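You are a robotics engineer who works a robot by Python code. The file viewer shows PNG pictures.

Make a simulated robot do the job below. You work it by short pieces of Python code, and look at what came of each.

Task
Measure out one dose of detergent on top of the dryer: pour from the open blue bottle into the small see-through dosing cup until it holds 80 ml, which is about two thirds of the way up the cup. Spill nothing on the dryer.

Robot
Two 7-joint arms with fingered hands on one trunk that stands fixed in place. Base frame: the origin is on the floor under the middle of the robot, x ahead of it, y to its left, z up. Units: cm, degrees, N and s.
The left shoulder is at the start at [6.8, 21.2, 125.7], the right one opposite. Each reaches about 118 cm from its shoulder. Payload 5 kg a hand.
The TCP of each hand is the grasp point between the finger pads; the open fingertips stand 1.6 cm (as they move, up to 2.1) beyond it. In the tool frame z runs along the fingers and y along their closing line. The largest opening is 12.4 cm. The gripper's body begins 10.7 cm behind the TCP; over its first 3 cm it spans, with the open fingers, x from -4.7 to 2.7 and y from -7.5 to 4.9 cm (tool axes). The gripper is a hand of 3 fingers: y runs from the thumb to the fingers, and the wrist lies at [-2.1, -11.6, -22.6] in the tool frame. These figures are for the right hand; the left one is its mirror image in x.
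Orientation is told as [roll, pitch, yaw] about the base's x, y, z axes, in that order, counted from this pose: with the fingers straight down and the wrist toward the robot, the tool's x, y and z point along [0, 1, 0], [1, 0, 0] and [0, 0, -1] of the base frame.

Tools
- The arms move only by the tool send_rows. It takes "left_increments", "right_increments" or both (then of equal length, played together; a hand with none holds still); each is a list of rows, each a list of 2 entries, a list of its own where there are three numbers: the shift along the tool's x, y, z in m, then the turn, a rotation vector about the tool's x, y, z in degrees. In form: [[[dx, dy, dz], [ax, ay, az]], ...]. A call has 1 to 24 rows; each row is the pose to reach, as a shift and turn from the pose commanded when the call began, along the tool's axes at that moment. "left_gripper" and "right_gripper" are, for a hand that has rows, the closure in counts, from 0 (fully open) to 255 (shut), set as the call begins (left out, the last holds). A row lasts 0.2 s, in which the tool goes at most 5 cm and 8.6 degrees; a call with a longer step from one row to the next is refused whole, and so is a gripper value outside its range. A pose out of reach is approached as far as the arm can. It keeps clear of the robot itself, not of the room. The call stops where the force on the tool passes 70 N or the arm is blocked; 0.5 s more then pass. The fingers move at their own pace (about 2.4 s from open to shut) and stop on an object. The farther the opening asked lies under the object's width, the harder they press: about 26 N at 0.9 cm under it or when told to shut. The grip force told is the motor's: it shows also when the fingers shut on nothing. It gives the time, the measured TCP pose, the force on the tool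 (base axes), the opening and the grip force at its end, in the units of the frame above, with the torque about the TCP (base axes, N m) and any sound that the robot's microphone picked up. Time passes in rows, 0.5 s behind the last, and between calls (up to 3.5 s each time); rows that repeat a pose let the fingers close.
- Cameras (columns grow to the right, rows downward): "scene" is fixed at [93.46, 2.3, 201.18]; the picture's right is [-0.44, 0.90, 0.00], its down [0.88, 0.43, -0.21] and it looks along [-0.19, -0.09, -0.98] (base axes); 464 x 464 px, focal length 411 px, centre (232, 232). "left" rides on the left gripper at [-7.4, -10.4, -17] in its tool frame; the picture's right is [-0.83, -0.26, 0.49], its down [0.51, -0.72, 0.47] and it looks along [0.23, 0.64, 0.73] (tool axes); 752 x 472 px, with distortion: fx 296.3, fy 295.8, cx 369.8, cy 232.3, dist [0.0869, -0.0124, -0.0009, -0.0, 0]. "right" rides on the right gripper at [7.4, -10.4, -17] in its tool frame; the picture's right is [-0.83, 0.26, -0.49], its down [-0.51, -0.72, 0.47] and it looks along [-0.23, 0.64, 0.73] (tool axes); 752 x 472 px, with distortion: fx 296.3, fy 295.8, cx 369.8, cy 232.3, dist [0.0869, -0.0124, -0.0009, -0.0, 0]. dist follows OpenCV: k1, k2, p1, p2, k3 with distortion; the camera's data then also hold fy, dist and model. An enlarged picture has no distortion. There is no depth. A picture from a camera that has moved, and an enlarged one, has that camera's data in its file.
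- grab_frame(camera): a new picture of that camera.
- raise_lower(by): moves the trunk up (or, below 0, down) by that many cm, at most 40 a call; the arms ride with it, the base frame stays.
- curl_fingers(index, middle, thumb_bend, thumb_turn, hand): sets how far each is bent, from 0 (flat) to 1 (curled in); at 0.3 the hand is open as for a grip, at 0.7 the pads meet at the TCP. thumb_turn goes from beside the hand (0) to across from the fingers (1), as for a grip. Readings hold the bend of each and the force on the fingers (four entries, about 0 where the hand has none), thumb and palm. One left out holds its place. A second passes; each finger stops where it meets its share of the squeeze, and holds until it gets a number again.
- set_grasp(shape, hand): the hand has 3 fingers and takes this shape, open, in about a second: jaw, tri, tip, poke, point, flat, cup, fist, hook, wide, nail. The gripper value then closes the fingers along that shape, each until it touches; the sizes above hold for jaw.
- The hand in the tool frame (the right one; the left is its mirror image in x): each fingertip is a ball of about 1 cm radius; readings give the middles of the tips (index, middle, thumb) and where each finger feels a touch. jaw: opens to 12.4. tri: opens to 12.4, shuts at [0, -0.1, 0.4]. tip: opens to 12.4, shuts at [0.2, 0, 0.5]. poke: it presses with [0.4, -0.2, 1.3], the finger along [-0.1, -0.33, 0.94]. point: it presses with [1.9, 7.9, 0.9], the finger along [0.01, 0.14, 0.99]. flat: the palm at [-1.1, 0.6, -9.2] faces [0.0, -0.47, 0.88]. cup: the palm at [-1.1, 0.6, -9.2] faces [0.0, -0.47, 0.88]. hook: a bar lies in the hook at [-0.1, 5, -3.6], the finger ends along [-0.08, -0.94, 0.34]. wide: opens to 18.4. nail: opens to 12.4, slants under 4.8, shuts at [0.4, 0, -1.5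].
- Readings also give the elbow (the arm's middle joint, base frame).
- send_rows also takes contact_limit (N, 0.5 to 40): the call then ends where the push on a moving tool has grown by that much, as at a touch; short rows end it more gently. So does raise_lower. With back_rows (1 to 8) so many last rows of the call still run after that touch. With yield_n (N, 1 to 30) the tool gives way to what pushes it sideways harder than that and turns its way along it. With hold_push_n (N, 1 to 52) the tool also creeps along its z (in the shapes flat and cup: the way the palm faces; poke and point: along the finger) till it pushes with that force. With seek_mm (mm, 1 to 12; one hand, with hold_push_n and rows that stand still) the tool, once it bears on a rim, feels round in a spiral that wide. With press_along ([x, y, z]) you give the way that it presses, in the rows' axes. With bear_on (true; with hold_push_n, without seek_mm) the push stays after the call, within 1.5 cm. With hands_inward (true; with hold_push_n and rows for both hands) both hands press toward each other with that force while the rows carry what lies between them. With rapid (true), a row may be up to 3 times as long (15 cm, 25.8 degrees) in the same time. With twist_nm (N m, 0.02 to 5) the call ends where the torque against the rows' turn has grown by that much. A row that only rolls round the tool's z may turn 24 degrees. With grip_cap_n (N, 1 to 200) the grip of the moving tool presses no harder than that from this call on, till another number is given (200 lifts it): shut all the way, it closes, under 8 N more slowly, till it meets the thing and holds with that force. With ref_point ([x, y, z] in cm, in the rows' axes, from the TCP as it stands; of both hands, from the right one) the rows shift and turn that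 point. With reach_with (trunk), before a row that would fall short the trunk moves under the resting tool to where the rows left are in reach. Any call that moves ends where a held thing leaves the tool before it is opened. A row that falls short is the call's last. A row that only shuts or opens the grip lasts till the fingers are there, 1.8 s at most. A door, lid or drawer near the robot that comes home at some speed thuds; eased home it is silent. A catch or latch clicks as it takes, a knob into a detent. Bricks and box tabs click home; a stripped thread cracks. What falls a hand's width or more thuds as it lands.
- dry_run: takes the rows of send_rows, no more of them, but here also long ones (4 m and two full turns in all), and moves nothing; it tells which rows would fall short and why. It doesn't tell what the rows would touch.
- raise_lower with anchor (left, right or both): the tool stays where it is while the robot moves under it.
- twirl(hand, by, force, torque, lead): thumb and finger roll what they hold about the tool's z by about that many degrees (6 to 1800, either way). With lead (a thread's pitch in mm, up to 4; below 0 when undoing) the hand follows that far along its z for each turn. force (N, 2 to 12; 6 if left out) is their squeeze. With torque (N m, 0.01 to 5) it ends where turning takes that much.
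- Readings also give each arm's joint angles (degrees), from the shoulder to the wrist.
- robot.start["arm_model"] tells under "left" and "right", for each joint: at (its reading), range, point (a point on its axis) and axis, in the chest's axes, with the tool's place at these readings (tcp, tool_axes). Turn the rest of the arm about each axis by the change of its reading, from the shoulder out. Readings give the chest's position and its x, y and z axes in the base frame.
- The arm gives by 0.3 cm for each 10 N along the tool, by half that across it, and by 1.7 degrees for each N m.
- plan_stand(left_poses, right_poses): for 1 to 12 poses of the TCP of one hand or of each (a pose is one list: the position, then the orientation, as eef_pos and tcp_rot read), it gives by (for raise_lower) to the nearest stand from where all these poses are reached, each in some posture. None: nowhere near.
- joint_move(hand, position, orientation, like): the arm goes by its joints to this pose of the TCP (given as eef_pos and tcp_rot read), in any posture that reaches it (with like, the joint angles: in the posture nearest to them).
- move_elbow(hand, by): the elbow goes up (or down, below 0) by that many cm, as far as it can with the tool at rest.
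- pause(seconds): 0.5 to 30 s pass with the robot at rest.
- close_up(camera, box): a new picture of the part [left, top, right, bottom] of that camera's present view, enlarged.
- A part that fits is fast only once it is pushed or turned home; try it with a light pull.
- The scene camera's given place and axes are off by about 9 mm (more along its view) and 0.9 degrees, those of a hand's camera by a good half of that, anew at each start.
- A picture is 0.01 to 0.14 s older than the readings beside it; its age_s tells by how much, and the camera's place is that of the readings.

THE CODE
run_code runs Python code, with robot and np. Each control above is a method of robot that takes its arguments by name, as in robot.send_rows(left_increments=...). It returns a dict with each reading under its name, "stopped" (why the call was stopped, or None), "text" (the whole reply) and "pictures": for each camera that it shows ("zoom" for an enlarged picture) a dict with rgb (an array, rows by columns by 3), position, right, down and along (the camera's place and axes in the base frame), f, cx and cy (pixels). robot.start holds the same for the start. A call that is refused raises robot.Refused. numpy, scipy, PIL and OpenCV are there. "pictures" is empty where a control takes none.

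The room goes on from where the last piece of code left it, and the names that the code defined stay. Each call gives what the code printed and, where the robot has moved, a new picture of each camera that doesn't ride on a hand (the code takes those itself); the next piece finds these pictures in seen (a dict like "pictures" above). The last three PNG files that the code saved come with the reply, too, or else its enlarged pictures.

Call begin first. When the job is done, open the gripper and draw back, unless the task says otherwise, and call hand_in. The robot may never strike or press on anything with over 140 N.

Request:
begin()

```text
The code runs in /workdir/runs/start0.
clock: 0.0
left_eef_pos: [75.23, 28.85, 129.49]
left_tcp_rot: [0.0, -0.1, 0.0]
left_contact_force: [0.8, -0.1, 0.6]
left_ft_torque: [-0.01, 0.0, 0.0]
left_opening: 12.36
left_grip_force: 0.1
left_shape: jaw
left_bend: [0.3, 0.3, 0.3, 0.97]
left_finger forces: [0.0, 0.0, 0.0, 0.0, 0.0, 0.0]
left_fingertips: [[-0.84, 7.1, 0.43], [1.53, 7.13, 0.45], [-0.06, -7.19, 0.21]]
left_joint angles: [98.3, 39.3, -27.5, 102.1, 52.5, -113.9, 31.8]
left_elbow: [44.03, 50.26, 117.26]
right_eef_pos: [74.65, -40.6, 124.55]
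right_tcp_rot: [0.0, 0.0, -0.1]
right_contact_force: [0.4, -0.6, -0.4]
right_ft_torque: [-0.02, -0.01, 0.02]
right_opening: 12.37
right_grip_force: 0.1
right_shape: jaw
right_bend: [0.3, 0.3, 0.3, 0.97]
right_finger forces: [0.0, 0.1, 0.1, 0.1, 0.1, 0.1]
right_fingertips: [[0.89, 7.08, 0.4], [-1.57, 7.23, 0.5], [-0.02, -7.18, 0.2]]
right_joint angles: [0.4, 125.5, 28.7, 101.4, 101.0, -50.6, 34.3]
right_elbow: [22.0, -59.21, 150.64]
trunk travel left (down, up): [-45.0, 11.3]
chest position: [4.91, 0.0, 126.72]
chest axes: [[0.9013, -0.0002, -0.4333], [0.0002, 1.0, 0.0], [0.4333, -0.0001, 0.9013]]
at 0 s; pictures: scene
```

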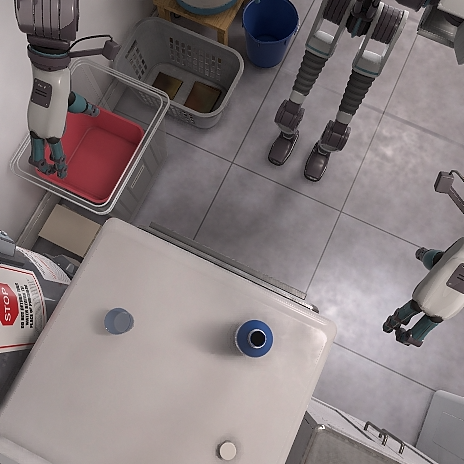

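```python
from PIL import Image
import json
print(robot.start.keys())
print(robot.start['arm_model'])
sc=robot.start['pictures']['scene']
print({k:v for k,v in sc.items() if k!='rgb'})
def save(p,n): Image.fromarray(np.asarray(p['rgb']).astype(np.uint8)).save(n)
z1=robot.close_up(camera='scene',box=[80,280,160,360])['pictures']['zoom']; save(z1,'z1.png')
z2=robot.close_up(camera='scene',box=[215,300,295,380])['pictures']['zoom']; save(z2,'z2.png')
l=robot.grab_frame(camera='left')['pictures']['left']; r=robot.grab_frame(camera='right')['pictures']['right']
Image.fromarray(np.vstack([l['rgb'],r['rgb']]).astype(np.uint8)).save('lr.png')
for p in (z1,z2,l,r): print({k:v for k,v in p.items() if k!='rgb'},p['rgb'].shape)
```

```text
dict_keys(['stopped', 'text', 'clock', 'left_eef_pos', 'left_tcp_rot', 'left_contact_force', 'left_ft_torque', 'left_opening', 'left_grip_force', 'left_shape', 'left_bend', 'left_finger forces', 'left_fingertips', 'left_joint angles', 'left_elbow', 'right_eef_pos', 'right_tcp_rot', 'right_contact_force', 'right_ft_torque', 'right_opening', 'right_grip_force', 'right_shape', 'right_bend', 'right_finger forces', 'right_fingertips', 'right_joint angles', 'right_elbow', 'trunk travel left (down, up)', 'chest position', 'chest axes', 'pictures', 'arm_model'])
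{'left': {'at': [98.26, 39.31, -27.49, 102.11, 52.51, -113.85, 31.82], 'range': [[-66.0, 170.0], [-23.0, 147.0], [-147.0, 147.0], [2.0, 144.0], [-164.0, 164.0], [-115.0, 115.0], [-172.0, 172.0]], 'point': [[2.0, 12.79, 0.0], [2.0, 21.17, 0.0], [12.99, 30.26, 1.6], [39.21, 50.2, 8.62], [41.99, 45.34, 22.09], [41.92, 30.86, 48.4], [46.8, 30.86, 45.87]], 'axis': [[0.0, -1.0, 0.0], [-0.1437, 0.0, 0.9896], [-0.7657, -0.6335, -0.1112], [0.6225, -0.6864, -0.376], [0.0024, 0.4821, -0.8761], [-0.2422, -0.8497, -0.4683], [-0.8883, 0.0001, 0.4592]], 'slides': [False, False, False, False, False, False, False], 'tcp': [62.12, 28.72, 33.08], 'tool_axes': [[0.0001, 1.0, -0.0001], [0.9013, 0.0, 0.4331], [0.4331, -0.0001, -0.9013]]}, 'right': {'at': [0.44, 125.46, 28.74, 101.39, 100.96, -50.56, 34.29], 'range': [[-66.0, 170.0], [-23.0, 147.0], [-147.0, 147.0], [2.0, 144.0], [-164.0, 164.0], [-115.0, 115.0], [-172.0, 172.0]], 'point': [[2.0, -12.8, 0.0], [2.0, -21.17, 0.0], [1.93, -32.86, 8.33], [4.92, -59.14, 29.18], [17.64, -55.67, 35.41], [43.39, -42.63, 43.69], [48.28, -42.63, 41.17]], 'axis': [[0.0, -1.0, 0.0], [-1.0, 0.0, -0.0077], [-0.0044, -0.8145, 0.5801], [-0.4863, 0.5087, 0.7105], [0.8574, 0.4344, 0.2759], [0.2576, -0.8265, 0.5006], [0.8887, -0.0007, -0.4585]], 'slides': [False, False, False, False, False, False, False], 'tcp': [63.61, -40.51, 28.4], 'tool_axes': [[0.0008, 1.0, 0.0001], [0.901, -0.0008, 0.4338], [0.4338, -0.0002, -0.901]]}}
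{'position': array([ 93.46,   2.3 , 201.18]), 'right': array([-0.437 ,  0.8995,  0.    ]), 'down': array([ 0.8795,  0.4273, -0.2095]), 'along': array([-0.1884, -0.0915, -0.9778]), 'f': 411.1, 'cx': 232.0, 'cy': 232.0, 'age_s': 0.036}
{'position': array([ 93.46,   2.3 , 201.18]), 'right': array([-0.437 ,  0.8995,  0.    ]), 'down': array([ 0.8795,  0.4273, -0.2095]), 'along': array([-0.1884, -0.0915, -0.9778]), 'f': 2384.2, 'cx': 881.6, 'cy': -278.4, 'age_s': 0.036} (464, 464, 3)
{'position': array([ 93.46,   2.3 , 201.18]), 'right': array([-0.437 ,  0.8995,  0.    ]), 'down': array([ 0.8795,  0.4273, -0.2095]), 'along': array([-0.1884, -0.0915, -0.9778]), 'f': 2384.2, 'cx': 98.6, 'cy': -394.4, 'age_s': 0.036} (464, 464, 3)
{'position': array([ 65.06,  21.35, 146.52]), 'right': array([-0.2613, -0.8303, -0.4921]), 'down': array([-0.7213,  0.5068, -0.4722]), 'along': array([ 0.6415,  0.2316, -0.7313]), 'f': 296.3, 'cx': 369.8, 'cy': 232.3, 'fy': 295.8, 'dist': array([ 0.0869, -0.0124, -0.0009, -0.    ,  0.    ]), 'model': 'radial', 'age_s': 0.037} (472, 752, 3)
{'position': array([ 64.15, -33.11, 141.6 ]), 'right': array([ 0.2604, -0.8297,  0.4939]), 'down': array([-0.7215, -0.5072, -0.4715]), 'along': array([ 0.6415, -0.2336, -0.7307]), 'f': 296.3, 'cx': 369.8, 'cy': 232.3, 'fy': 295.8, 'dist': array([ 0.0869, -0.0124, -0.0009, -0.    ,  0.    ]), 'model': 'radial', 'age_s': 0.039} (472, 752, 3)
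at 0 s; pictures: z1.png, z2.png, lr.png
```

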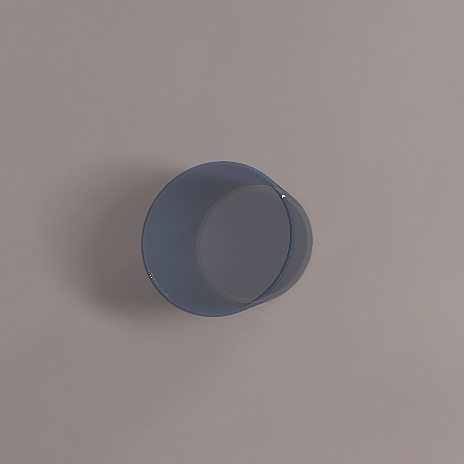

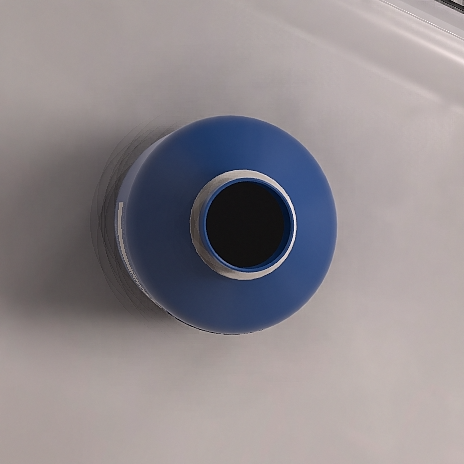

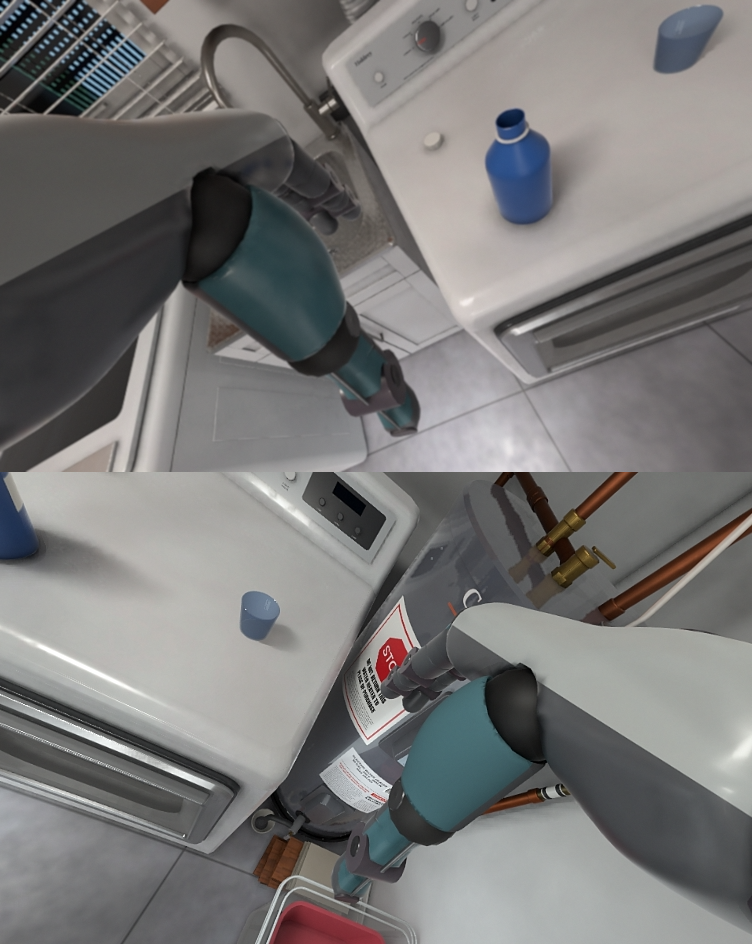

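```python
import cv2
from scipy.spatial.transform import Rotation as Rot
from scipy.optimize import least_squares
def ray(p,u,v):
    if 'dist' in p and p.get('dist') is not None:
        K=np.array([[p['f'],0,p['cx']],[0,p.get('fy',p['f']),p['cy']],[0,0,1]])
        x,y=cv2.undistortPoints(np.array([[[u,v]]],float),K,np.array(p['dist'],float))[0,0]
    else:
        x=(u-p['cx'])/p['f']; y=(v-p['cy'])/p.get('fy',p['f'])
    d=np.array(p['along'])+x*np.array(p['right'])+y*np.array(p['down'])
    return np.array(p['position'],float),d/np.linalg.norm(d)
def proj(p,P):
    P=np.atleast_2d(P)-np.array(p['position'])
    z=P@np.array(p['along']); x=P@np.array(p['right'])/z; y=P@np.array(p['down'])/z
    if 'dist' in p and p.get('dist') is not None:
        k1,k2,p1,p2,k3=p['dist']; r2=x*x+y*y; g=1+k1*r2+k2*r2*r2+k3*r2**3
        x,y=x*g+2*p1*x*y+p2*(r2+2*x*x), y*g+p1*(r2+2*y*y)+2*p2*x*y
    return np.c_[p['cx']+p['f']*x,p['cy']+p.get('fy',p['f'])*y]
def tri(rays):
    A=np.zeros((3,3));b=np.zeros(3)
    for o,d in rays:
        M=np.eye(3)-np.outer(d,d);A+=M;b+=M@o
    P=np.linalg.solve(A,b)
    return P,[round(float(np.linalg.norm(np.cross(P-o,d))),2) for o,d in rays]
def atz(p,u,v,z):
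    o,d=ray(p,u,v); return o+d*(z-o[2])/d[2]
def cu(cam,box):
    return robot.close_up(camera=cam,box=box)['pictures']['zoom']
zl1=cu('left',[455,95,590,230]); zl2=cu('left',[635,0,735,100]); zr1=cu('right',[220,105,300,185])
save(zl1,'a.png');save(zl2,'b.png');save(zr1,'c.png')
print(zl1['rgb'].shape,zl2['rgb'].shape,zr1['rgb'].shape)
```

```text
(472, 752, 3) (472, 752, 3) (472, 752, 3)
at 0 s; pictures: a.png, b.png, c.png
```

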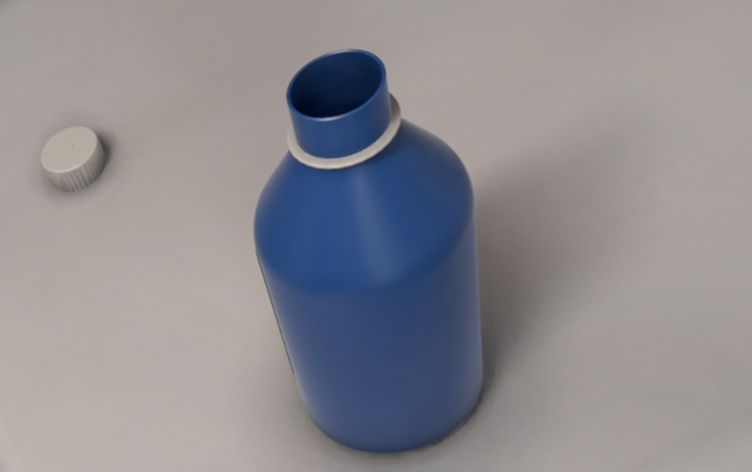

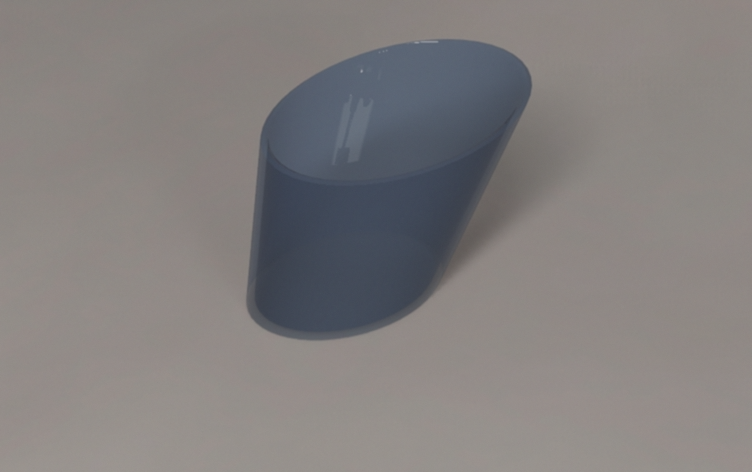

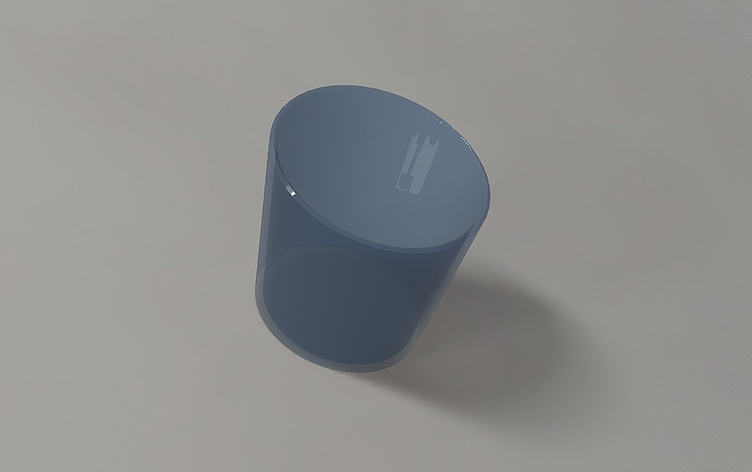

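```python
print('mouth',tri([ray(z2,248,225),ray(zl1,337,85)]))
print('cup rim',tri([ray(z1,218,239),ray(zl2,397,112),ray(zr1,381,169)]))
print('cup rim LR',tri([ray(zl2,397,112),ray(zr1,381,169)]))
print('cup base',tri([ray(z1,254,244),ray(zl2,346,285),ray(zr1,338,308)]))
print('cup base LR',tri([ray(zl2,346,285),ray(zr1,338,308)]))
print('cap',tri([ray(sc,227,450),ray(zl1,70,149)]))
```

```text
mouth (array([ 94.5415224 ,   8.56366364, 117.27782576]), [0.11, 0.11])
cup rim (array([104.98312135, -21.51873375, 103.17402689]), [0.36, 0.47, 0.71])
cup rim LR (array([104.43558115, -21.39382184, 103.52206748]), [0.52, 0.52])
cup base (array([105.26938081, -21.53857298,  96.74146416]), [0.37, 0.43, 0.72])
cup base LR (array([104.72047951, -21.3772382 ,  97.14099891]), [0.51, 0.51])
cap (array([119.91434843,  14.23883239,  99.9980124 ]), [0.42, 0.42])
at 0 s; pictures: none, as the robot has not moved
```

```python
import time
for uv in [(110,217),(336,325),(0,410),(285,464),(220,270)]:
    print(uv,atz(sc,*uv,97).round(1))
R0=np.array([[0,1,0],[1,0,0],[0,0,-1]],float).T
def rpy2R(r): return Rot.from_euler('xyz',r,degrees=True).as_matrix()@R0
def R2rpy(R): return Rot.from_matrix(R@R0.T).as_euler('xyz',degrees=True)
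for i in range(3):
    r=robot.pause(seconds=5)
    print(r['clock'],r['left_contact_force'],r['left_ft_torque'],r['right_contact_force'],r['right_ft_torque'])
print(r['text'])
```

```text
(110, 217) [ 83.7 -37.9  97. ]
(336, 325) [83.3 25.9 97. ]
(0, 410) [136.3 -38.1  97. ]
(285, 464) [117.4  27.5  97. ]
(220, 270) [83.6 -5.9 97. ]
5.0 [0.0, -0.5, 0.5] [0.01, -0.01, 0.02] [-0.1, 1.0, 0.1] [-0.03, -0.01, 0.03]
10.0 [-0.4, -0.1, -0.3] [-0.03, 0.01, 0.02] [-0.1, 0.3, -0.2] [0.01, -0.03, 0.0]
15.0 [0.3, 0.8, -0.8] [-0.01, -0.01, 0.02] [-0.6, 0.1, -0.9] [-0.01, -0.02, -0.02]
clock: 15.0
left_eef_pos: [75.22, 28.86, 129.49]
left_tcp_rot: [0.0, -0.1, 0.0]
left_contact_force: [0.3, 0.8, -0.8]
left_mean force: [0.0, 0.07, 0.0]
left_ft_torque: [-0.01, -0.01, 0.02]
left_opening: 12.36
left_grip_force: 0.1
left_shape: jaw
left_bend: [0.3, 0.3, 0.3, 0.97]
left_finger forces: [0.0, 0.1, 0.1, 0.1, 0.0, 0.0]
left_fingertips: [[-0.84, 7.1, 0.43], [1.53, 7.13, 0.45], [-0.06, -7.19, 0.21]]
left_joint angles: [98.3, 39.3, -27.5, 102.1, 52.5, -113.9, 31.8]
left_elbow: [44.03, 50.26, 117.26]
right_eef_pos: [74.66, -40.59, 124.55]
right_tcp_rot: [0.0, 0.0, 0.0]
right_contact_force: [-0.6, 0.1, -0.9]
right_mean force: [0.17, 0.07, -0.07]
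right_ft_torque: [-0.01, -0.02, -0.02]
right_opening: 12.39
right_grip_force: 0.0
right_shape: jaw
right_bend: [0.3, 0.3, 0.3, 0.97]
right_finger forces: [0.0, 0.0, 0.0, 0.0, 0.0, 0.1]
right_fingertips: [[0.89, 7.08, 0.4], [-1.57, 7.23, 0.5], [-0.02, -7.18, 0.2]]
right_joint angles: [0.4, 125.5, 28.7, 101.4, 101.0, -50.6, 34.3]
right_elbow: [22.14, -59.19, 150.7]
trunk travel left (down, up): [-45.0, 11.3]
chest position: [4.9, 0.0, 126.72]
chest axes: [[0.9013, 0.0, -0.4333], [0.0, 1.0, 0.0], [0.4333, 0.0, 0.9013]]
at 15 s; pictures: scene
```

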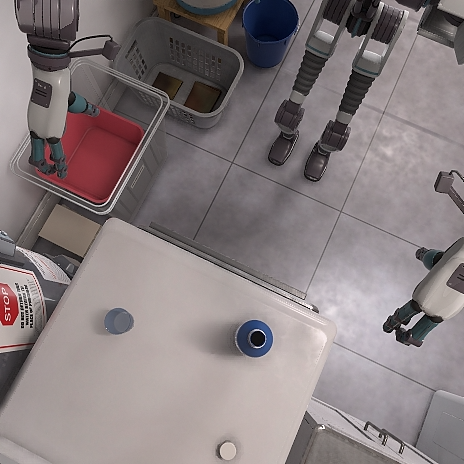

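```python
AM=robot.start['arm_model']
last=r
def chest(rd): return np.array(rd['chest position']),np.array(rd['chest axes']).T
def fk(h,q,rd=None,full=False):
    m=AM[h]; cp,cR=chest(rd or last)
    R=np.eye(3); t=np.zeros(3); pts=[]
    for i in range(7):
        a=np.array(m['axis'][i]);a/=np.linalg.norm(a); p=np.array(m['point'][i])
        pts.append(cp+cR@(R@p+t))
        Ri=Rot.from_rotvec(a*np.radians(q[i]-m['at'][i])).as_matrix()
        t=t+R@(p-Ri@p); R=R@Ri
    P=cp+cR@(R@np.array(m['tcp'])+t); RR=cR@R@np.array(m['tool_axes']).T
    return (P,RR,np.array(pts)) if full else (P,RR)
def ik(h,P,R,q0,rd=None,w=0.003):
    rg=np.array(AM[h]['range']); q0=np.clip(q0,rg[:,0]+2.1,rg[:,1]-2.1)
    def f(q):
        p,RR=fk(h,q,rd)
        return np.r_[p-P,Rot.from_matrix(RR@R.T).as_rotvec()*30,w*(q-q0)]
    s=least_squares(f,q0,bounds=(rg[:,0]+2,rg[:,1]-2))
    return s.x,np.linalg.norm(f(s.x)[:6])
for h in ('left','right'):
    P,R,pts=fk(h,last[h+'_joint angles'],full=True); print(P,R.round(2)); print(pts.round(1))
    print('in tool',((pts-P)@R).round(1))
def graspR(th,pitch=0):
    a=np.array([np.cos(np.radians(th)),-np.sin(np.radians(th)),0]); x=np.array([0,0,-1.]); y=np.cross(a,x)
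    R=np.c_[x,y,a]
    return Rot.from_rotvec(y*np.radians(pitch)).as_matrix()@R
B=np.array([94.5,8.6,97.]);C=np.array([104.8,-21.4,97.])
rng=np.random.default_rng(0)
rg=np.array(AM['left']['range'])
for th in (20,35,50,65,80):
    R=graspR(th); P=B+[0,0,9]
    sols=[]
    for k in range(8):
        q,e=ik('left',P,R,rng.uniform(rg[:,0],rg[:,1])*0.6 if k else np.array(last['left_joint angles']))
        if e<0.2: sols.append(q)
    print(th,R2rpy(R).round(1))
    for q in sols: print('   ',q.round(0),fk('left',q,full=True)[2][[3,5]].round(0).tolist())
```

```text
[ 75.21085171  28.725779   129.64801969] [[ 0.  1. -0.]
 [ 1.  0.  0.]
 [ 0. -0. -1.]]
[[  6.7  12.8 125.9]
 [  6.7  21.2 125.9]
 [ 17.3  30.3 122.5]
 [ 44.   50.2 117.5]
 [ 52.3  45.3 128.5]
 [ 63.6  30.9 152.2]
 [ 66.9  30.9 147.8]]
in tool [[-15.9 -68.5   3.8]
 [ -7.6 -68.5   3.8]
 [  1.5 -57.9   7.1]
 [ 21.5 -31.2  12.1]
 [ 16.6 -22.9   1.2]
 [  2.1 -11.6 -22.6]
 [  2.1  -8.3 -18.2]]
[ 74.51066993 -40.50437465 124.66995013] [[ 0.  1. -0.]
 [ 1. -0. -0.]
 [-0. -0. -1.]]
[[  6.7 -12.8 125.9]
 [  6.7 -21.2 125.9]
 [ 10.3 -32.9 133.4]
 [ 22.  -59.1 150.9]
 [ 36.2 -55.6 151. ]
 [ 63.  -42.6 147.2]
 [ 66.3 -42.6 142.8]]
in tool [[ 27.6 -67.8  -1.1]
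 [ 19.3 -67.8  -1.1]
 [  7.6 -64.3  -8.6]
 [-18.7 -52.5 -26.1]
 [-15.2 -38.4 -26.2]
 [ -2.1 -11.6 -22.5]
 [ -2.1  -8.3 -18.2]]
20 [-90.   0.  70.]
    [ 62.  15. -38.  94. -42. -61. 154.] [[37.0, 32.0, 90.0], [69.0, 5.0, 104.0]]
    [ 69.  23. -51.  94. 144.  68. -16.] [[40.0, 37.0, 95.0], [69.0, 5.0, 104.0]]
    [ 50. -21.   2.  94. -50. -30. 114.] [[29.0, 4.0, 87.0], [69.0, 5.0, 104.0]]
    [ 52.  -4. -15.  94. 130.  45. -46.] [[31.0, 17.0, 85.0], [69.0, 5.0, 104.0]]
    [  98.   31.  -92.   94.  -18.  -81. -170.] [[47.0, 43.0, 112.0], [69.0, 5.0, 104.0]]
35 [-90.   0.  55.]
    [ 51. -21.  10.  96.  -3. -29.  70.] [[29.0, 5.0, 87.0], [69.0, 12.0, 104.0]]
    [  95.   38.  -88.   96.  -22.  -61. -170.] [[44.0, 48.0, 112.0], [69.0, 12.0, 104.0]]
    [  95.   38.  -88.   96.  -22.  -61. -170.] [[44.0, 48.0, 112.0], [69.0, 12.0, 104.0]]
    [ 51.  -4.  -8.  96. 161.  33. -73.] [[30.0, 18.0, 84.0], [69.0, 12.0, 104.0]]
    [ 51. -19.   8.  96.  -6. -29.  74.] [[29.0, 6.0, 86.0], [69.0, 12.0, 104.0]]
    [ 50.  -9.  -3.  96. -15. -31.  96.] [[30.0, 14.0, 84.0], [69.0, 12.0, 104.0]]
    [ 51.  -4.  -7.  96. -19. -33. 106.] [[30.0, 18.0, 84.0], [69.0, 12.0, 104.0]]
    [ 51. -21.  10.  96.  -3. -29.  70.] [[29.0, 5.0, 87.0], [69.0, 12.0, 104.0]]
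50 [-90.   0.  40.]
    [ 53. -12.   9.  94.  26. -37.  54.] [[31.0, 12.0, 86.0], [71.0, 18.0, 104.0]]
    [ 70.  34. -50.  94. 161.  31. -20.] [[37.0, 46.0, 98.0], [71.0, 18.0, 104.0]]
    [ 55. -20.  18.  94.  28. -41.  40.] [[32.0, 6.0, 88.0], [71.0, 18.0, 104.0]]
    [ 55. -21.  19.  94.  28. -41.  39.] [[32.0, 5.0, 88.0], [71.0, 18.0, 104.0]]
    [ 54.   9. -13.  94.  11. -29.  94.] [[32.0, 28.0, 86.0], [71.0, 18.0, 104.0]]
    [ 54. -16.  13.  94.  27. -38.  48.] [[31.0, 9.0, 87.0], [71.0, 18.0, 104.0]]
    [  53.  -12.    9.   94. -154.   37. -127.] [[31.0, 12.0, 86.0], [71.0, 18.0, 104.0]]
65 [-90.   0.  25.]
    [ 56.  -0.   4.  88.  51. -42.  45.] [[34.0, 21.0, 86.0], [74.0, 24.0, 104.0]]
    [ 61. -19.  27.  88.  43. -58.  26.] [[36.0, 7.0, 91.0], [74.0, 24.0, 104.0]]
    [ 59. -13.  19.  88.  46. -53.  32.] [[35.0, 11.0, 88.0], [74.0, 24.0, 104.0]]
    [ 69.  34. -44.  88.  23. -12. 118.] [[37.0, 46.0, 98.0], [74.0, 24.0, 104.0]]
    [  57.   13.  -11.   88. -127.   31. -121.] [[34.0, 31.0, 88.0], [74.0, 24.0, 104.0]]
    [ 56.  11.  -9.  88.  53. -32.  57.] [[34.0, 30.0, 87.0], [74.0, 24.0, 104.0]]
    [ 58.  17. -17.  88.  52. -27.  66.] [[34.0, 35.0, 89.0], [74.0, 24.0, 104.0]]
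80 [-90.   0.  10.]
    [ 62.   3.   6.  78.  70. -54.  30.] [[38.0, 24.0, 89.0], [79.0, 29.0, 104.0]]
    [  89.   42.  -74.   78. -162.  -11.  -37.] [[41.0, 51.0, 110.0], [79.0, 29.0, 104.0]]
    [ 84.  40. -65.  78. -14.  11. 170.] [[40.0, 50.0, 107.0], [79.0, 29.0, 104.0]]
    [ 84.  40. -65.  78. -14.  11. 170.] [[40.0, 50.0, 107.0], [79.0, 29.0, 104.0]]
    [  66.   26.  -28.   78.  -82.   28. -146.] [[38.0, 41.0, 95.0], [79.0, 29.0, 104.0]]
    [ 62.  14.  -9.  78.  81. -43.  34.] [[37.0, 32.0, 90.0], [79.0, 29.0, 104.0]]
    [ 63.  -5.  16.  78.  62. -62.  26.] [[38.0, 18.0, 90.0], [79.0, 29.0, 104.0]]
    [ 68.  29. -32.  78. 102. -25.  33.] [[38.0, 42.0, 96.0], [79.0, 29.0, 104.0]]
at 15 s; pictures: none, as the robot has not moved
```

```python
r0=robot.grab_frame(camera='right')['pictures']['right']
print('STOP',tri([ray(sc,7,303),ray(r0,393,186)]))
print('label low',tri([ray(sc,45,268),ray(r0,360,305)]))
for uv in [(150,15),(100,95),(20,240)]: print('floor',uv,atz(sc,*uv,0).round(0))
print('dryer FR corner',tri([ray(sc,110,217),ray(r0,277,300)]))
l0=robot.grab_frame(camera='left')['pictures']['left']
print('dryer FL corner',tri([ray(sc,336,325),ray(l0,462,312)]))
a=cu('scene',[0,170,140,420]); save(a,'a.png')
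b=cu('scene',[280,200,464,464]); save(b,'b.png')
c=cu('scene',[0,0,160,190]); save(c,'c.png')
```

```text
STOP (array([113.13049032, -47.10187378, 102.57928408]), [0.17, 0.17])
label low (array([105.73048233, -62.74568384,  62.63996652]), [0.57, 0.57])
floor (150, 15) [ -38. -113.    0.]
floor (100, 95) [  18. -114.   -0.]
floor (20, 240) [ 105. -110.    0.]
dryer FR corner (array([ 83.22211799, -37.96861083,  95.11403146]), [0.67, 0.67])
dryer FL corner (array([83.32544789, 26.51012663, 96.33944439]), [0.41, 0.41])
at 15 s; pictures: a.png, b.png, c.png
```

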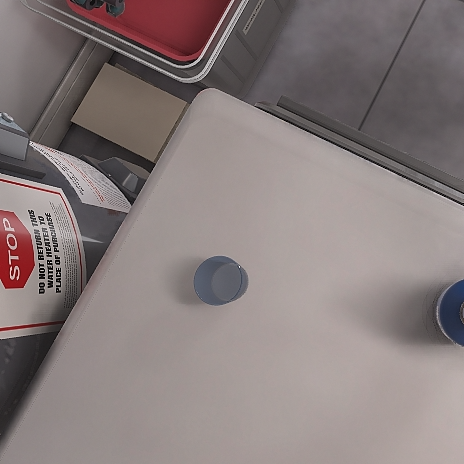

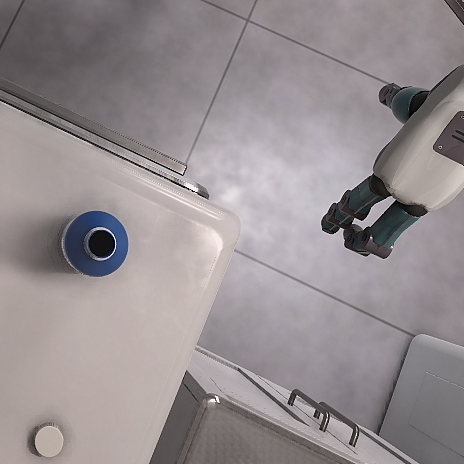

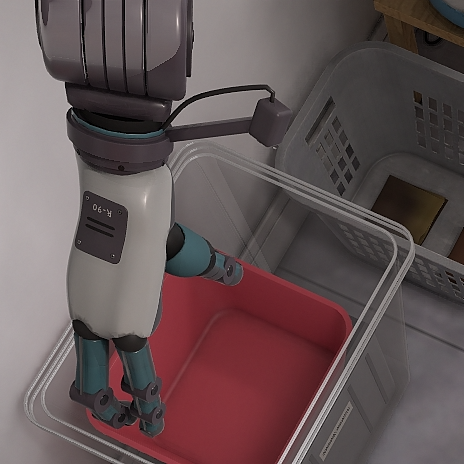

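```python
for uv in [(160,290),(130,470),(60,420)]:
    print(uv,[atz(l0,*uv,z).round(0).tolist() for z in (90,100)])
print('bin',tri([ray(sc,433,391),ray(l0,366,462)]))
def meas(h,rd=None):
    rd=rd or last
    return np.array(rd[h+'_eef_pos'],float),rpy2R(rd[h+'_tcp_rot'])
cmd={h:meas(h) for h in ('left','right')}
def rows_from(h,poses):
    P0,Rc=cmd[h]
    return [[(Rc.T@(P-P0)/100).tolist(),Rot.from_matrix(Rc.T@R).as_rotvec(degrees=True).tolist()] for P,R in poses]
def interp(P0,Ra,P,R,cm=2.5,deg=5,smooth=True):
    rv=Rot.from_matrix(R@Ra.T).as_rotvec()
    k=1.5 if smooth else 1
    n=max(1,int(np.ceil(k*max(np.linalg.norm(P-P0)/cm,np.degrees(np.linalg.norm(rv))/deg))))
    out=[]
    for i in range(1,n+1):
        s=i/n
        if smooth: s=s*s*(3-2*s)
        out.append((P0+(P-P0)*s,Rot.from_rotvec(rv*s).as_matrix()@Ra))
    return out
def brief(h,rd=None):
    rd=rd or last
    print(h,'t',rd['clock'],'P',rd[h+'_eef_pos'],'rot',rd[h+'_tcp_rot'],'F',rd[h+'_contact_force'],'T',rd[h+'_ft_torque'],'open',rd[h+'_opening'],'gf',rd[h+'_grip_force'],'q',rd[h+'_joint angles'],'el',rd[h+'_elbow'],'stopped',rd['stopped'])
def play(h,poses,**kw):
    global last
    for i in range(0,len(poses),24):
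        ch=poses[i:i+24]
        last=robot.send_rows(**{h+'_increments':rows_from(h,ch)},**kw)
        if last['stopped']:
            print('STOPPED',last['stopped']); cmd[h]=meas(h); return False
        cmd[h]=ch[-1]
        Pm,Rm=meas(h)
        e=np.linalg.norm(Pm-cmd[h][0]); ea=np.degrees(Rot.from_matrix(Rm@cmd[h][1].T).magnitude())
        if e>1 or ea>3:
            print('OFF by',e,ea); print(last['text'][:400]); return False
    return True
def move(h,P,R=None,cm=2.5,deg=5,**kw):
    R=cmd[h][1] if R is None else R
    return play(h,interp(*cmd[h],np.array(P,float),R,cm,deg),**kw)
def dry(h,poses):
    if len(poses)>24:
        idx=np.linspace(0,len(poses)-1,24).round().astype(int); poses=[poses[i] for i in idx]
    return robot.dry_run(**{h+'_increments':rows_from(h,poses)})['text']
CAMO={'left':np.array([-7.4,-10.4,-17]),'right':np.array([7.4,-10.4,-17])}
Rv=rpy2R([0,-35,10]); Pv=np.array([66,-34,120.])-Rv@CAMO['right']
print(Pv)
print(dry('right',interp(*cmd['right'],Pv,Rv)))
```

```text
(160, 290) [[145.0, 125.0, 90.0], [131.0, 107.0, 100.0]]
(130, 470) [[89.0, 119.0, 90.0], [85.0, 102.0, 100.0]]
(60, 420) [[115.0, 161.0, 90.0], [106.0, 137.0, 100.0]]
bin (array([ 80.54375577, 101.39248313,   2.46510962]), [2.73, 2.73])
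[ 85.27741513 -38.11502852 112.03961019]
every row is in reach
right fingertips at the last pose, as now bent (base frame): [[91.0, -36.1, 115.8], [91.6, -38.6, 115.8], [79.5, -39.0, 107.8]]
at 15 s; pictures: scene
```

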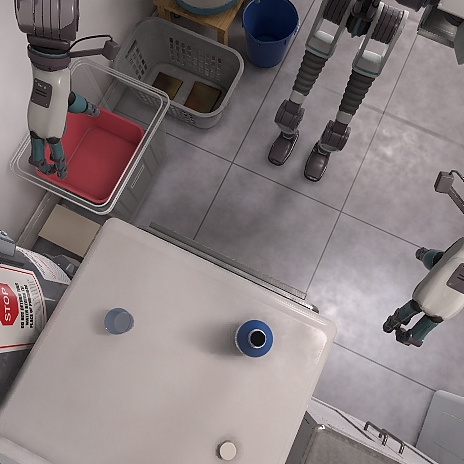

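```python
move('right',Pv,Rv); brief('right')
def gf(c): return robot.grab_frame(camera=c)['pictures'][c]
r1=gf('right'); save(r1,'a.png')
def cuP(cam,P,half,pic=None):
    pic=pic or gf(cam)
    u,v=proj(pic,P)[0]; H,W=pic['rgb'].shape[:2]
    hw=half*W/H
    box=[int(round(max(0,u-hw))),int(round(max(0,v-half))),int(round(min(W,u+hw))),int(round(min(H,v+half)))]
    return cu(cam,box)
zc=cuP('right',C+[0,0,3],40,r1); save(zc,'b.png')
zb=cuP('right',B+[0,0,10],110,r1); save(zb,'c.png')
```

```text
right t 17.7 P [85.33, -38.21, 111.97] rot [0.1, -35.0, 9.9] F [-0.3, -0.4, -0.3] T [0.04, -0.03, 0.02] open 12.4 gf 0.2 q [-33.4, 112.1, 49.3, 105.9, 20.9, -22.4, 83.5] el [25.52, -64.59, 134.14] stopped None
at 18 s; pictures: scene, a.png, b.png, c.png
```

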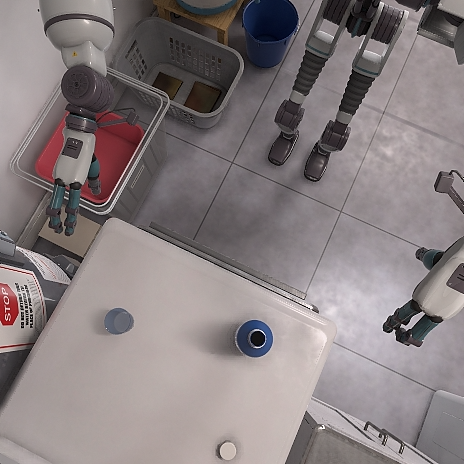

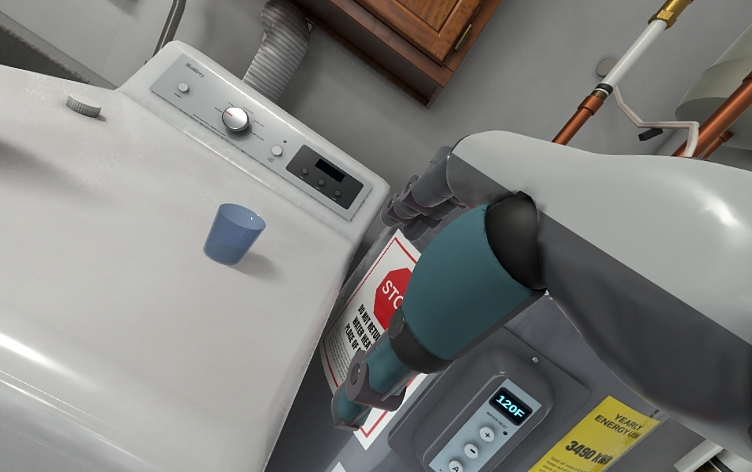

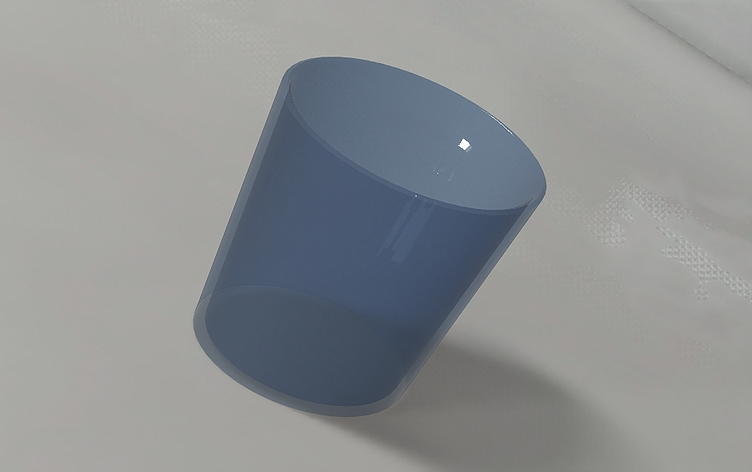

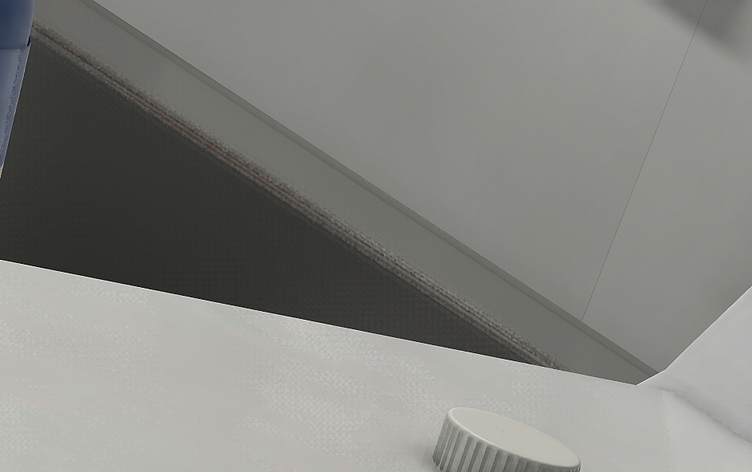

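```python
def upright(pic,T,half_cm,size=600,aspect=1.0):
    o=np.array(pic['position'],float); a=np.array(T,float)-o; d=np.linalg.norm(a); a/=d
    rt=np.cross(a,[0,0,1.]); rt/=np.linalg.norm(rt); dn=np.cross(a,rt)
    W=int(size*aspect); f=size/2*d/half_cm
    uu,vv=np.meshgrid(np.arange(W),np.arange(size))
    D=a+((uu-W/2)/f)[...,None]*rt+((vv-size/2)/f)[...,None]*dn
    m=proj(pic,o+D.reshape(-1,3)*d).reshape(size,W,2).astype(np.float32)
    img=cv2.remap(np.asarray(pic['rgb']).astype(np.uint8),m[...,0],m[...,1],cv2.INTER_CUBIC)
    return dict(rgb=img,position=o,right=rt,down=dn,along=a,f=f,cx=W/2,cy=size/2)
views=[]
def rec(name,h,pic): 
    views.append((name,h,pic,meas(h) if h!='scene' else None)); return pic
rec('zc1','right',zc)
Rv2=rpy2R([0,-35,45]); Pv2=np.array([66,-24,121.])-Rv2@CAMO['right']
print(Pv2); print(dry('right',interp(*cmd['right'],Pv2,Rv2)))
move('right',Pv2,Rv2); brief('right')
r2=gf('right'); save(r2,'a.png')
zb2=cuP('right',B+[0,0,10],100,r2); save(zb2,'b.png')
```

```text
[ 84.15141741 -16.31376295 113.03961019]
every row is in reach
right fingertips at the last pose, as now bent (base frame): [[87.8, -11.3, 116.8], [89.6, -13.0, 116.8], [80.0, -20.3, 108.8]]
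right t 20.9 P [84.05, -16.31, 113.12] rot [0.2, -34.9, 44.7] F [0.3, -0.2, 0.2] T [0.0, 0.01, 0.01] open 12.4 gf 0.0 q [-36.0, 126.9, 50.1, 100.9, 22.3, 5.1, 80.2] el [35.06, -57.86, 138.48] stopped None
at 21 s; pictures: scene, a.png, b.png
```

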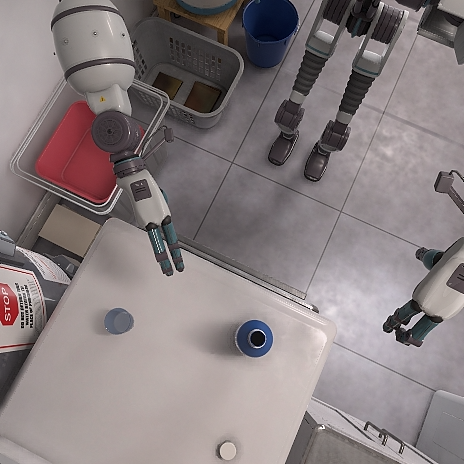

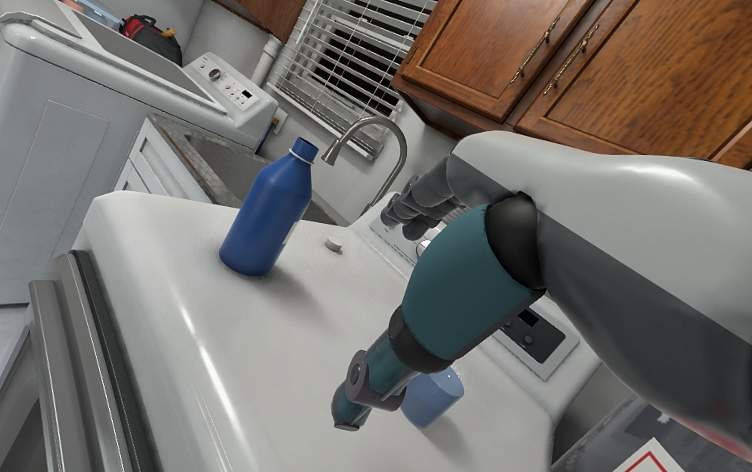

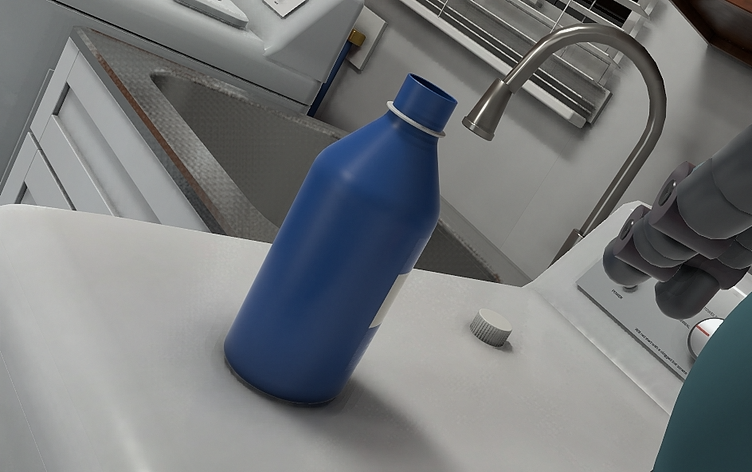

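```python
rec('zb2','right',zb2)
ub=upright(zb2,B+[0,0,10],13,size=900,aspect=0.7); save(ub,'a.png')
uc=upright(zc,C+[0,0,3.2],5,size=800); save(uc,'b.png')
zc2=cuP('right',C+[0,0,3],45,r2); rec('zc2','right',zc2); save(zc2,'c.png')
```

```text
at 21 s; pictures: a.png, b.png, c.png
```

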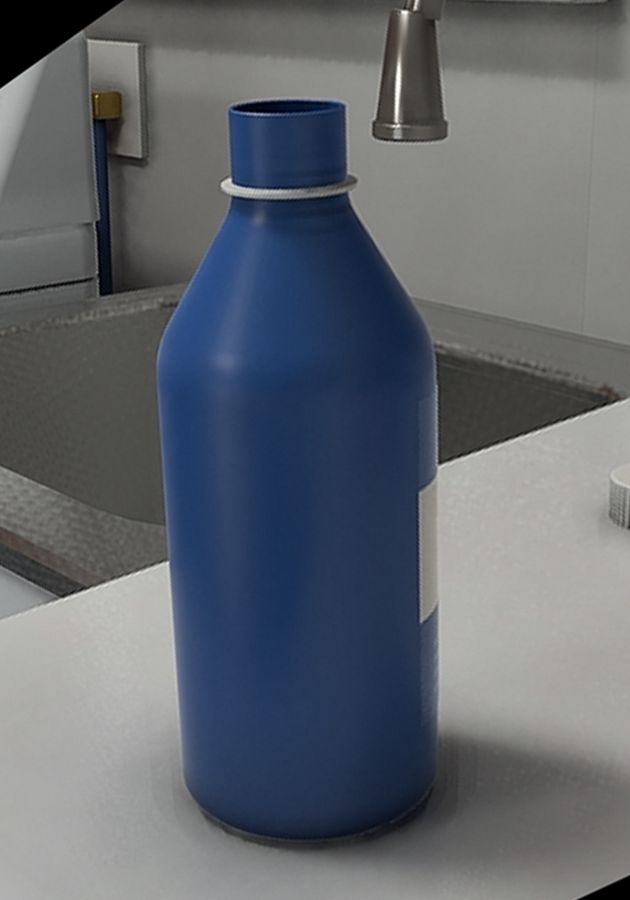

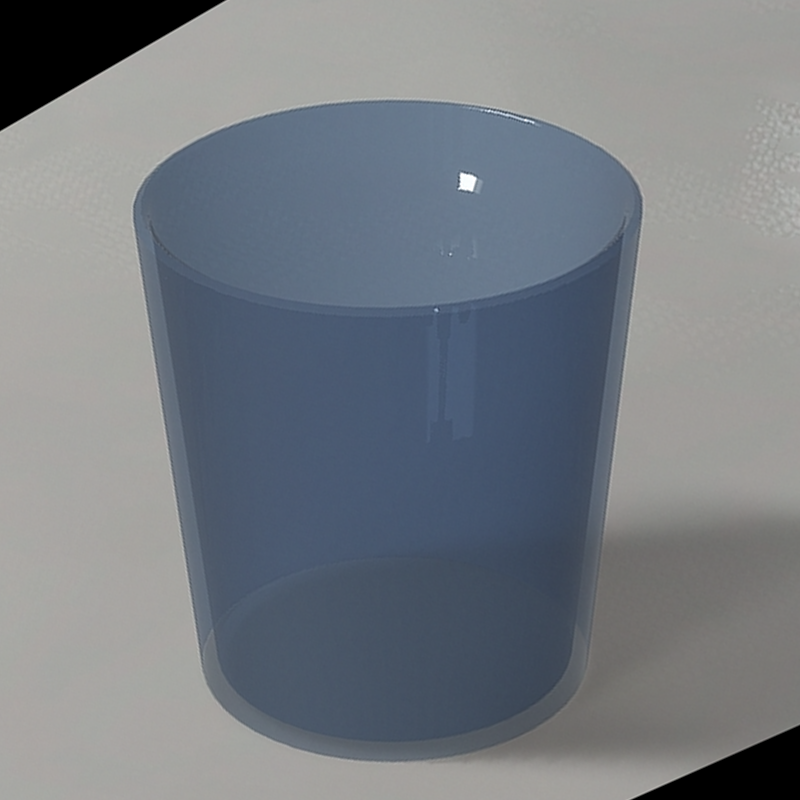

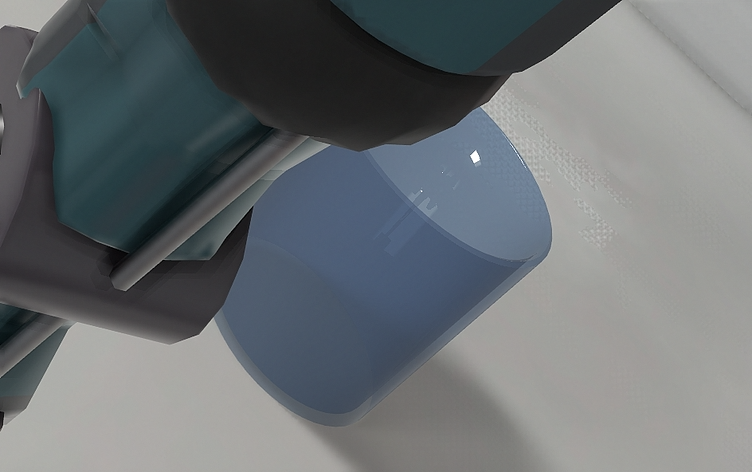

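```python
ZT=97.0; HB=20.3; HG=8.5
def pour_pose(lip,psi,tilt,phi=47,dz=-1.0,hg=None,rl=1.55):
    # psi: pour heading (deg, base yaw), phi: pour direction in tool = (0,-cos phi, sin phi)
    hg=hg or HG
    d=np.array([np.cos(np.radians(psi)),np.sin(np.radians(psi)),0])
    th=-(psi+(90-phi))
    Rg=graspR(th)
    dt=np.array([0,-np.cos(np.radians(phi)),np.sin(np.radians(phi))])
    assert np.allclose(Rg@dt,d,atol=1e-6)
    R=Rot.from_rotvec(np.cross([0,0,1.],d)*np.radians(tilt)).as_matrix()@Rg
    lip_t=np.array([-(HB-hg),0,dz])+rl*dt
    return np.array(lip)-R@lip_t,R
for psi in (-75,-90,-105):
  for q0 in ([51,-4,-8,96,-19,-33,106],[70,30,-50,96,-30,-45,150],[70,30,-50,96,150,45,-30]):
    q=np.array(q0,float); print('psi',psi,q0)
    for tilt,lz in ((0,122),(30,116),(50,112),(70,108),(90,106)):
        P,R=pour_pose([104.8,-20.4,lz],psi,tilt)
        q,e=ik('left',P,R,q); pts=fk('left',q,full=True)[2]
        print('   ',tilt,P.round(0),q.round(0),round(e,2),'el',pts[3].round(0),'wr',pts[5].round(0))
```

```text
psi -75 [51, -4, -8, 96, -19, -33, 106]
    0 [105. -19. 110.] [ 74. -20. -21.  56. -64. -38. 152.] 0.01 el [42.  4. 99.] wr [ 80. -17. 108.]
    30 [104. -14. 106.] [ 72. -11. -28.  67. -46. -46. 114.] 0.0 el [42. 10. 96.] wr [ 79. -12. 109.]
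    50 [103. -11. 105.] [ 73.  -7. -33.  70. -39. -53.  94.] 0.0 el [43. 13. 96.] wr [ 78. -10. 110.]
    70 [103.  -9. 105.] [ 76.  -5. -37.  70. -36. -60.  77.] 0.0 el [45. 15. 98.] wr [ 78. -11. 112.]
    90 [102.  -9. 107.] [ 81.  -5. -41.  68. -34. -66.  60.] 0.0 el [ 47.  15. 101.] wr [ 79. -13. 115.]
psi -75 [70, 30, -50, 96, -30, -45, 150]
    0 [105. -19. 110.] [ 84.  -6. -52.  56. -42. -52. 167.] 0.0 el [ 48.  13. 103.] wr [ 80. -17. 108.]
    30 [104. -14. 106.] [ 85.   3. -59.  67. -28. -59. 135.] 0.0 el [ 49.  21. 103.] wr [ 79. -12. 109.]
    50 [103. -11. 105.] [ 88.   7. -64.  70. -21. -65. 116.] 0.0 el [ 50.  24. 105.] wr [ 78. -10. 110.]
    70 [103.  -9. 105.] [ 92.   8. -69.  70. -15. -70.  99.] 0.0 el [ 51.  24. 108.] wr [ 78. -11. 112.]
    90 [102.  -9. 107.] [ 98.   6. -74.  68. -10. -74.  81.] 0.0 el [ 53.  23. 112.] wr [ 79. -13. 115.]
psi -75 [70, 30, -50, 96, 150, 45, -30]
    0 [105. -19. 110.] [ 84.  -6. -52.  56. 138.  52. -13.] 0.0 el [ 48.  13. 103.] wr [ 80. -17. 108.]
    30 [104. -14. 106.] [ 85.   3. -59.  67. 152.  59. -45.] 0.0 el [ 49.  21. 103.] wr [ 79. -12. 109.]
    50 [103. -11. 105.] [ 88.   7. -64.  70. 159.  65. -64.] 0.0 el [ 50.  24. 105.] wr [ 78. -10. 110.]
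    70 [103.  -9. 105.] [ 90.   7. -64.  70. 162.  69. -84.] 0.0 el [ 50.  23. 106.] wr [ 78. -11. 112.]
    90 [102.  -9. 107.] [  92.    3.  -63.   68.  162.   73. -106.] 0.0 el [ 51.  21. 108.] wr [ 79. -13. 115.]
psi -90 [51, -4, -8, 96, -19, -33, 106]
    0 [105. -20. 110.] [ 72. -21.  -9.  60. -35. -20. 115.] 0.0 el [41.  3. 97.] wr [ 82. -11. 108.]
    30 [105. -14. 106.] [ 73.  -8. -24.  65. -23. -32.  94.] 0.0 el [43. 13. 96.] wr [ 82.  -5. 109.]
    50 [105. -11. 105.] [ 75.  -2. -31.  68. -20. -38.  81.] 0.0 el [45. 18. 97.] wr [ 82.  -4. 110.]
    70 [105.  -9. 105.] [ 79.   1. -38.  68. -18. -45.  68.] 0.0 el [47. 20. 99.] wr [ 82.  -4. 112.]
    90 [105.  -9. 107.] [ 84.   2. -45.  67. -17. -52.  54.] 0.0 el [ 49.  21. 103.] wr [ 82.  -6. 115.]
psi -90 [70, 30, -50, 96, -30, -45, 150]
    0 [105. -20. 110.] [ 83.  -1. -50.  60. -32. -35. 160.] 0.0 el [ 48.  17. 102.] wr [ 82. -11. 108.]
    30 [105. -14. 106.] [ 88.   9. -63.  65. -18. -41. 134.] 0.0 el [ 50.  26. 105.] wr [ 82.  -5. 109.]
    50 [105. -11. 105.] [ 94.  13. -71.  68. -11. -45. 118.] 0.0 el [ 51.  28. 109.] wr [ 82.  -4. 110.]
    70 [105.  -9. 105.] [ 99.  14. -79.  68.  -5. -50. 102.] 0.0 el [ 52.  29. 113.] wr [ 82.  -4. 112.]
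    90 [105.  -9. 107.] [105.  12. -85.  67.   0. -55.  85.] 0.0 el [ 53.  28. 117.] wr [ 82.  -6. 115.]
psi -90 [70, 30, -50, 96, 150, 45, -30]
    0 [105. -20. 110.] [ 83.  -1. -50.  60. 148.  35. -20.] 0.0 el [ 48.  17. 102.] wr [ 82. -11. 108.]
    30 [105. -14. 106.] [ 88.   9. -63.  65. 162.  41. -46.] 0.0 el [ 50.  26. 105.] wr [ 82.  -5. 109.]
    50 [105. -11. 105.] [ 79.   3. -42.  68. 162.  41. -89.] 0.01 el [47. 21. 99.] wr [ 82.  -4. 110.]
    70 [105.  -9. 105.] [  79.    2.  -40.   68.  162.   45. -111.] 0.0 el [ 47.  21. 100.] wr [ 82.  -4. 112.]
    90 [105.  -9. 107.] [  83.    2.  -44.   67.  162.   51. -127.] 0.0 el [ 49.  20. 103.] wr [ 82.  -6. 115.]
psi -105 [51, -4, -8, 96, -19, -33, 106]
    0 [106. -20. 110.] [ 78.  -6. -30.  57.   6. -16. 104.] 0.0 el [46. 15. 99.] wr [ 85.  -5. 108.]
    30 [107. -14. 106.] [ 84.   5. -45.  58.   8. -19.  92.] 0.0 el [ 49.  23. 103.] wr [ 86.   0. 109.]
    50 [108. -11. 105.] [ 88.   9. -53.  58.   7. -23.  83.] 0.0 el [ 50.  26. 106.] wr [ 87.   2. 110.]
    70 [108. -10. 105.] [ 92.  11. -61.  59.   5. -27.  74.] 0.0 el [ 51.  27. 109.] wr [ 87.   1. 112.]
    90 [109.  -9. 107.] [ 98.  12. -69.  61.   4. -33.  64.] 0.0 el [ 52.  28. 113.] wr [ 86.  -1. 115.]
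psi -105 [70, 30, -50, 96, -30, -45, 150]
    0 [106. -20. 110.] [ 87.   4. -56.  57. -17. -18. 155.] 0.0 el [ 50.  22. 105.] wr [ 85.  -5. 108.]
    30 [107. -14. 106.] [ 96.  12. -75.  58. -11. -20. 140.] 0.0 el [ 52.  28. 111.] wr [ 86.   0. 109.]
    50 [108. -11. 105.] [103.  15. -87.  58.  -6. -23. 129.] 0.0 el [ 53.  30. 116.] wr [ 87.   2. 110.]
    70 [108. -10. 105.] [110.  14. -99.  59.  -1. -27. 117.] 0.0 el [ 54.  30. 121.] wr [ 87.   1. 112.]
    90 [109.  -9. 107.] [ 118.   12. -109.   61.    5.  -32.  103.] 0.0 el [ 54.  28. 126.] wr [ 86.  -1. 115.]
psi -105 [70, 30, -50, 96, 150, 45, -30]
    0 [106. -20. 110.] [ 88.   4. -57.  57. 162.  18. -23.] 0.0 el [ 50.  22. 105.] wr [ 85.  -5. 108.]
    30 [107. -14. 106.] [105.  13. -92.  58. 162.  22. -15.] 0.01 el [ 53.  29. 117.] wr [ 86.   0. 109.]
    50 [108. -11. 105.] [ 126.    4. -141.   58.  162.   29.   15.] 0.25 el [ 54.  22. 132.] wr [ 87.   2. 110.]
    70 [108. -10. 105.] [ 128.    3. -145.   58.  162.   27.   -0.] 1.84 el [ 54.  22. 134.] wr [ 88.   3. 111.]
    90 [109.  -9. 107.] [ 130.    3. -145.   58.  162.   26.  -19.] 4.09 el [ 54.  22. 135.] wr [ 88.   3. 114.]
at 21 s; pictures: none, as the robot has not moved
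```

```python
TH=47
Rg=graspR(TH); ag=Rg[:,2]
Ppre=np.array([72,34,120.])
q=np.array(last['left_joint angles'])
for P,R in interp(*cmd['left'],Ppre,Rg)[::3]:
    q,e=ik('left',P,R,q); print(q.round(0),round(e,2))
print(dry('left',interp(*cmd['left'],Ppre,Rg)))
```

```text
[  98.   40.  -28.  102.   53. -113.   32.] 0.0
[  96.   41.  -25.  104.   54. -111.   35.] 0.0
[  90.   42.  -20.  107.   55. -107.   40.] 0.0
[  82.   42.  -12.  111.   55. -101.   47.] 0.0
[ 72.  41.  -2. 115.  54. -94.  53.] 0.0
[ 62.  36.   8. 119.  51. -87.  59.] 0.0
[ 54.  29.  15. 123.  48. -80.  63.] 0.0
[ 49.  22.  20. 125.  46. -74.  67.] 0.0
[ 45.  16.  23. 127.  43. -68.  69.] 0.0
[ 44.  12.  25. 127.  42. -64.  71.] 0.0
every row is in reach
left fingertips at the last pose, as now bent (base frame): [[77.5, 38.4, 120.9], [77.6, 38.3, 118.4], [66.9, 28.8, 120.0]]
at 21 s; pictures: scene
```

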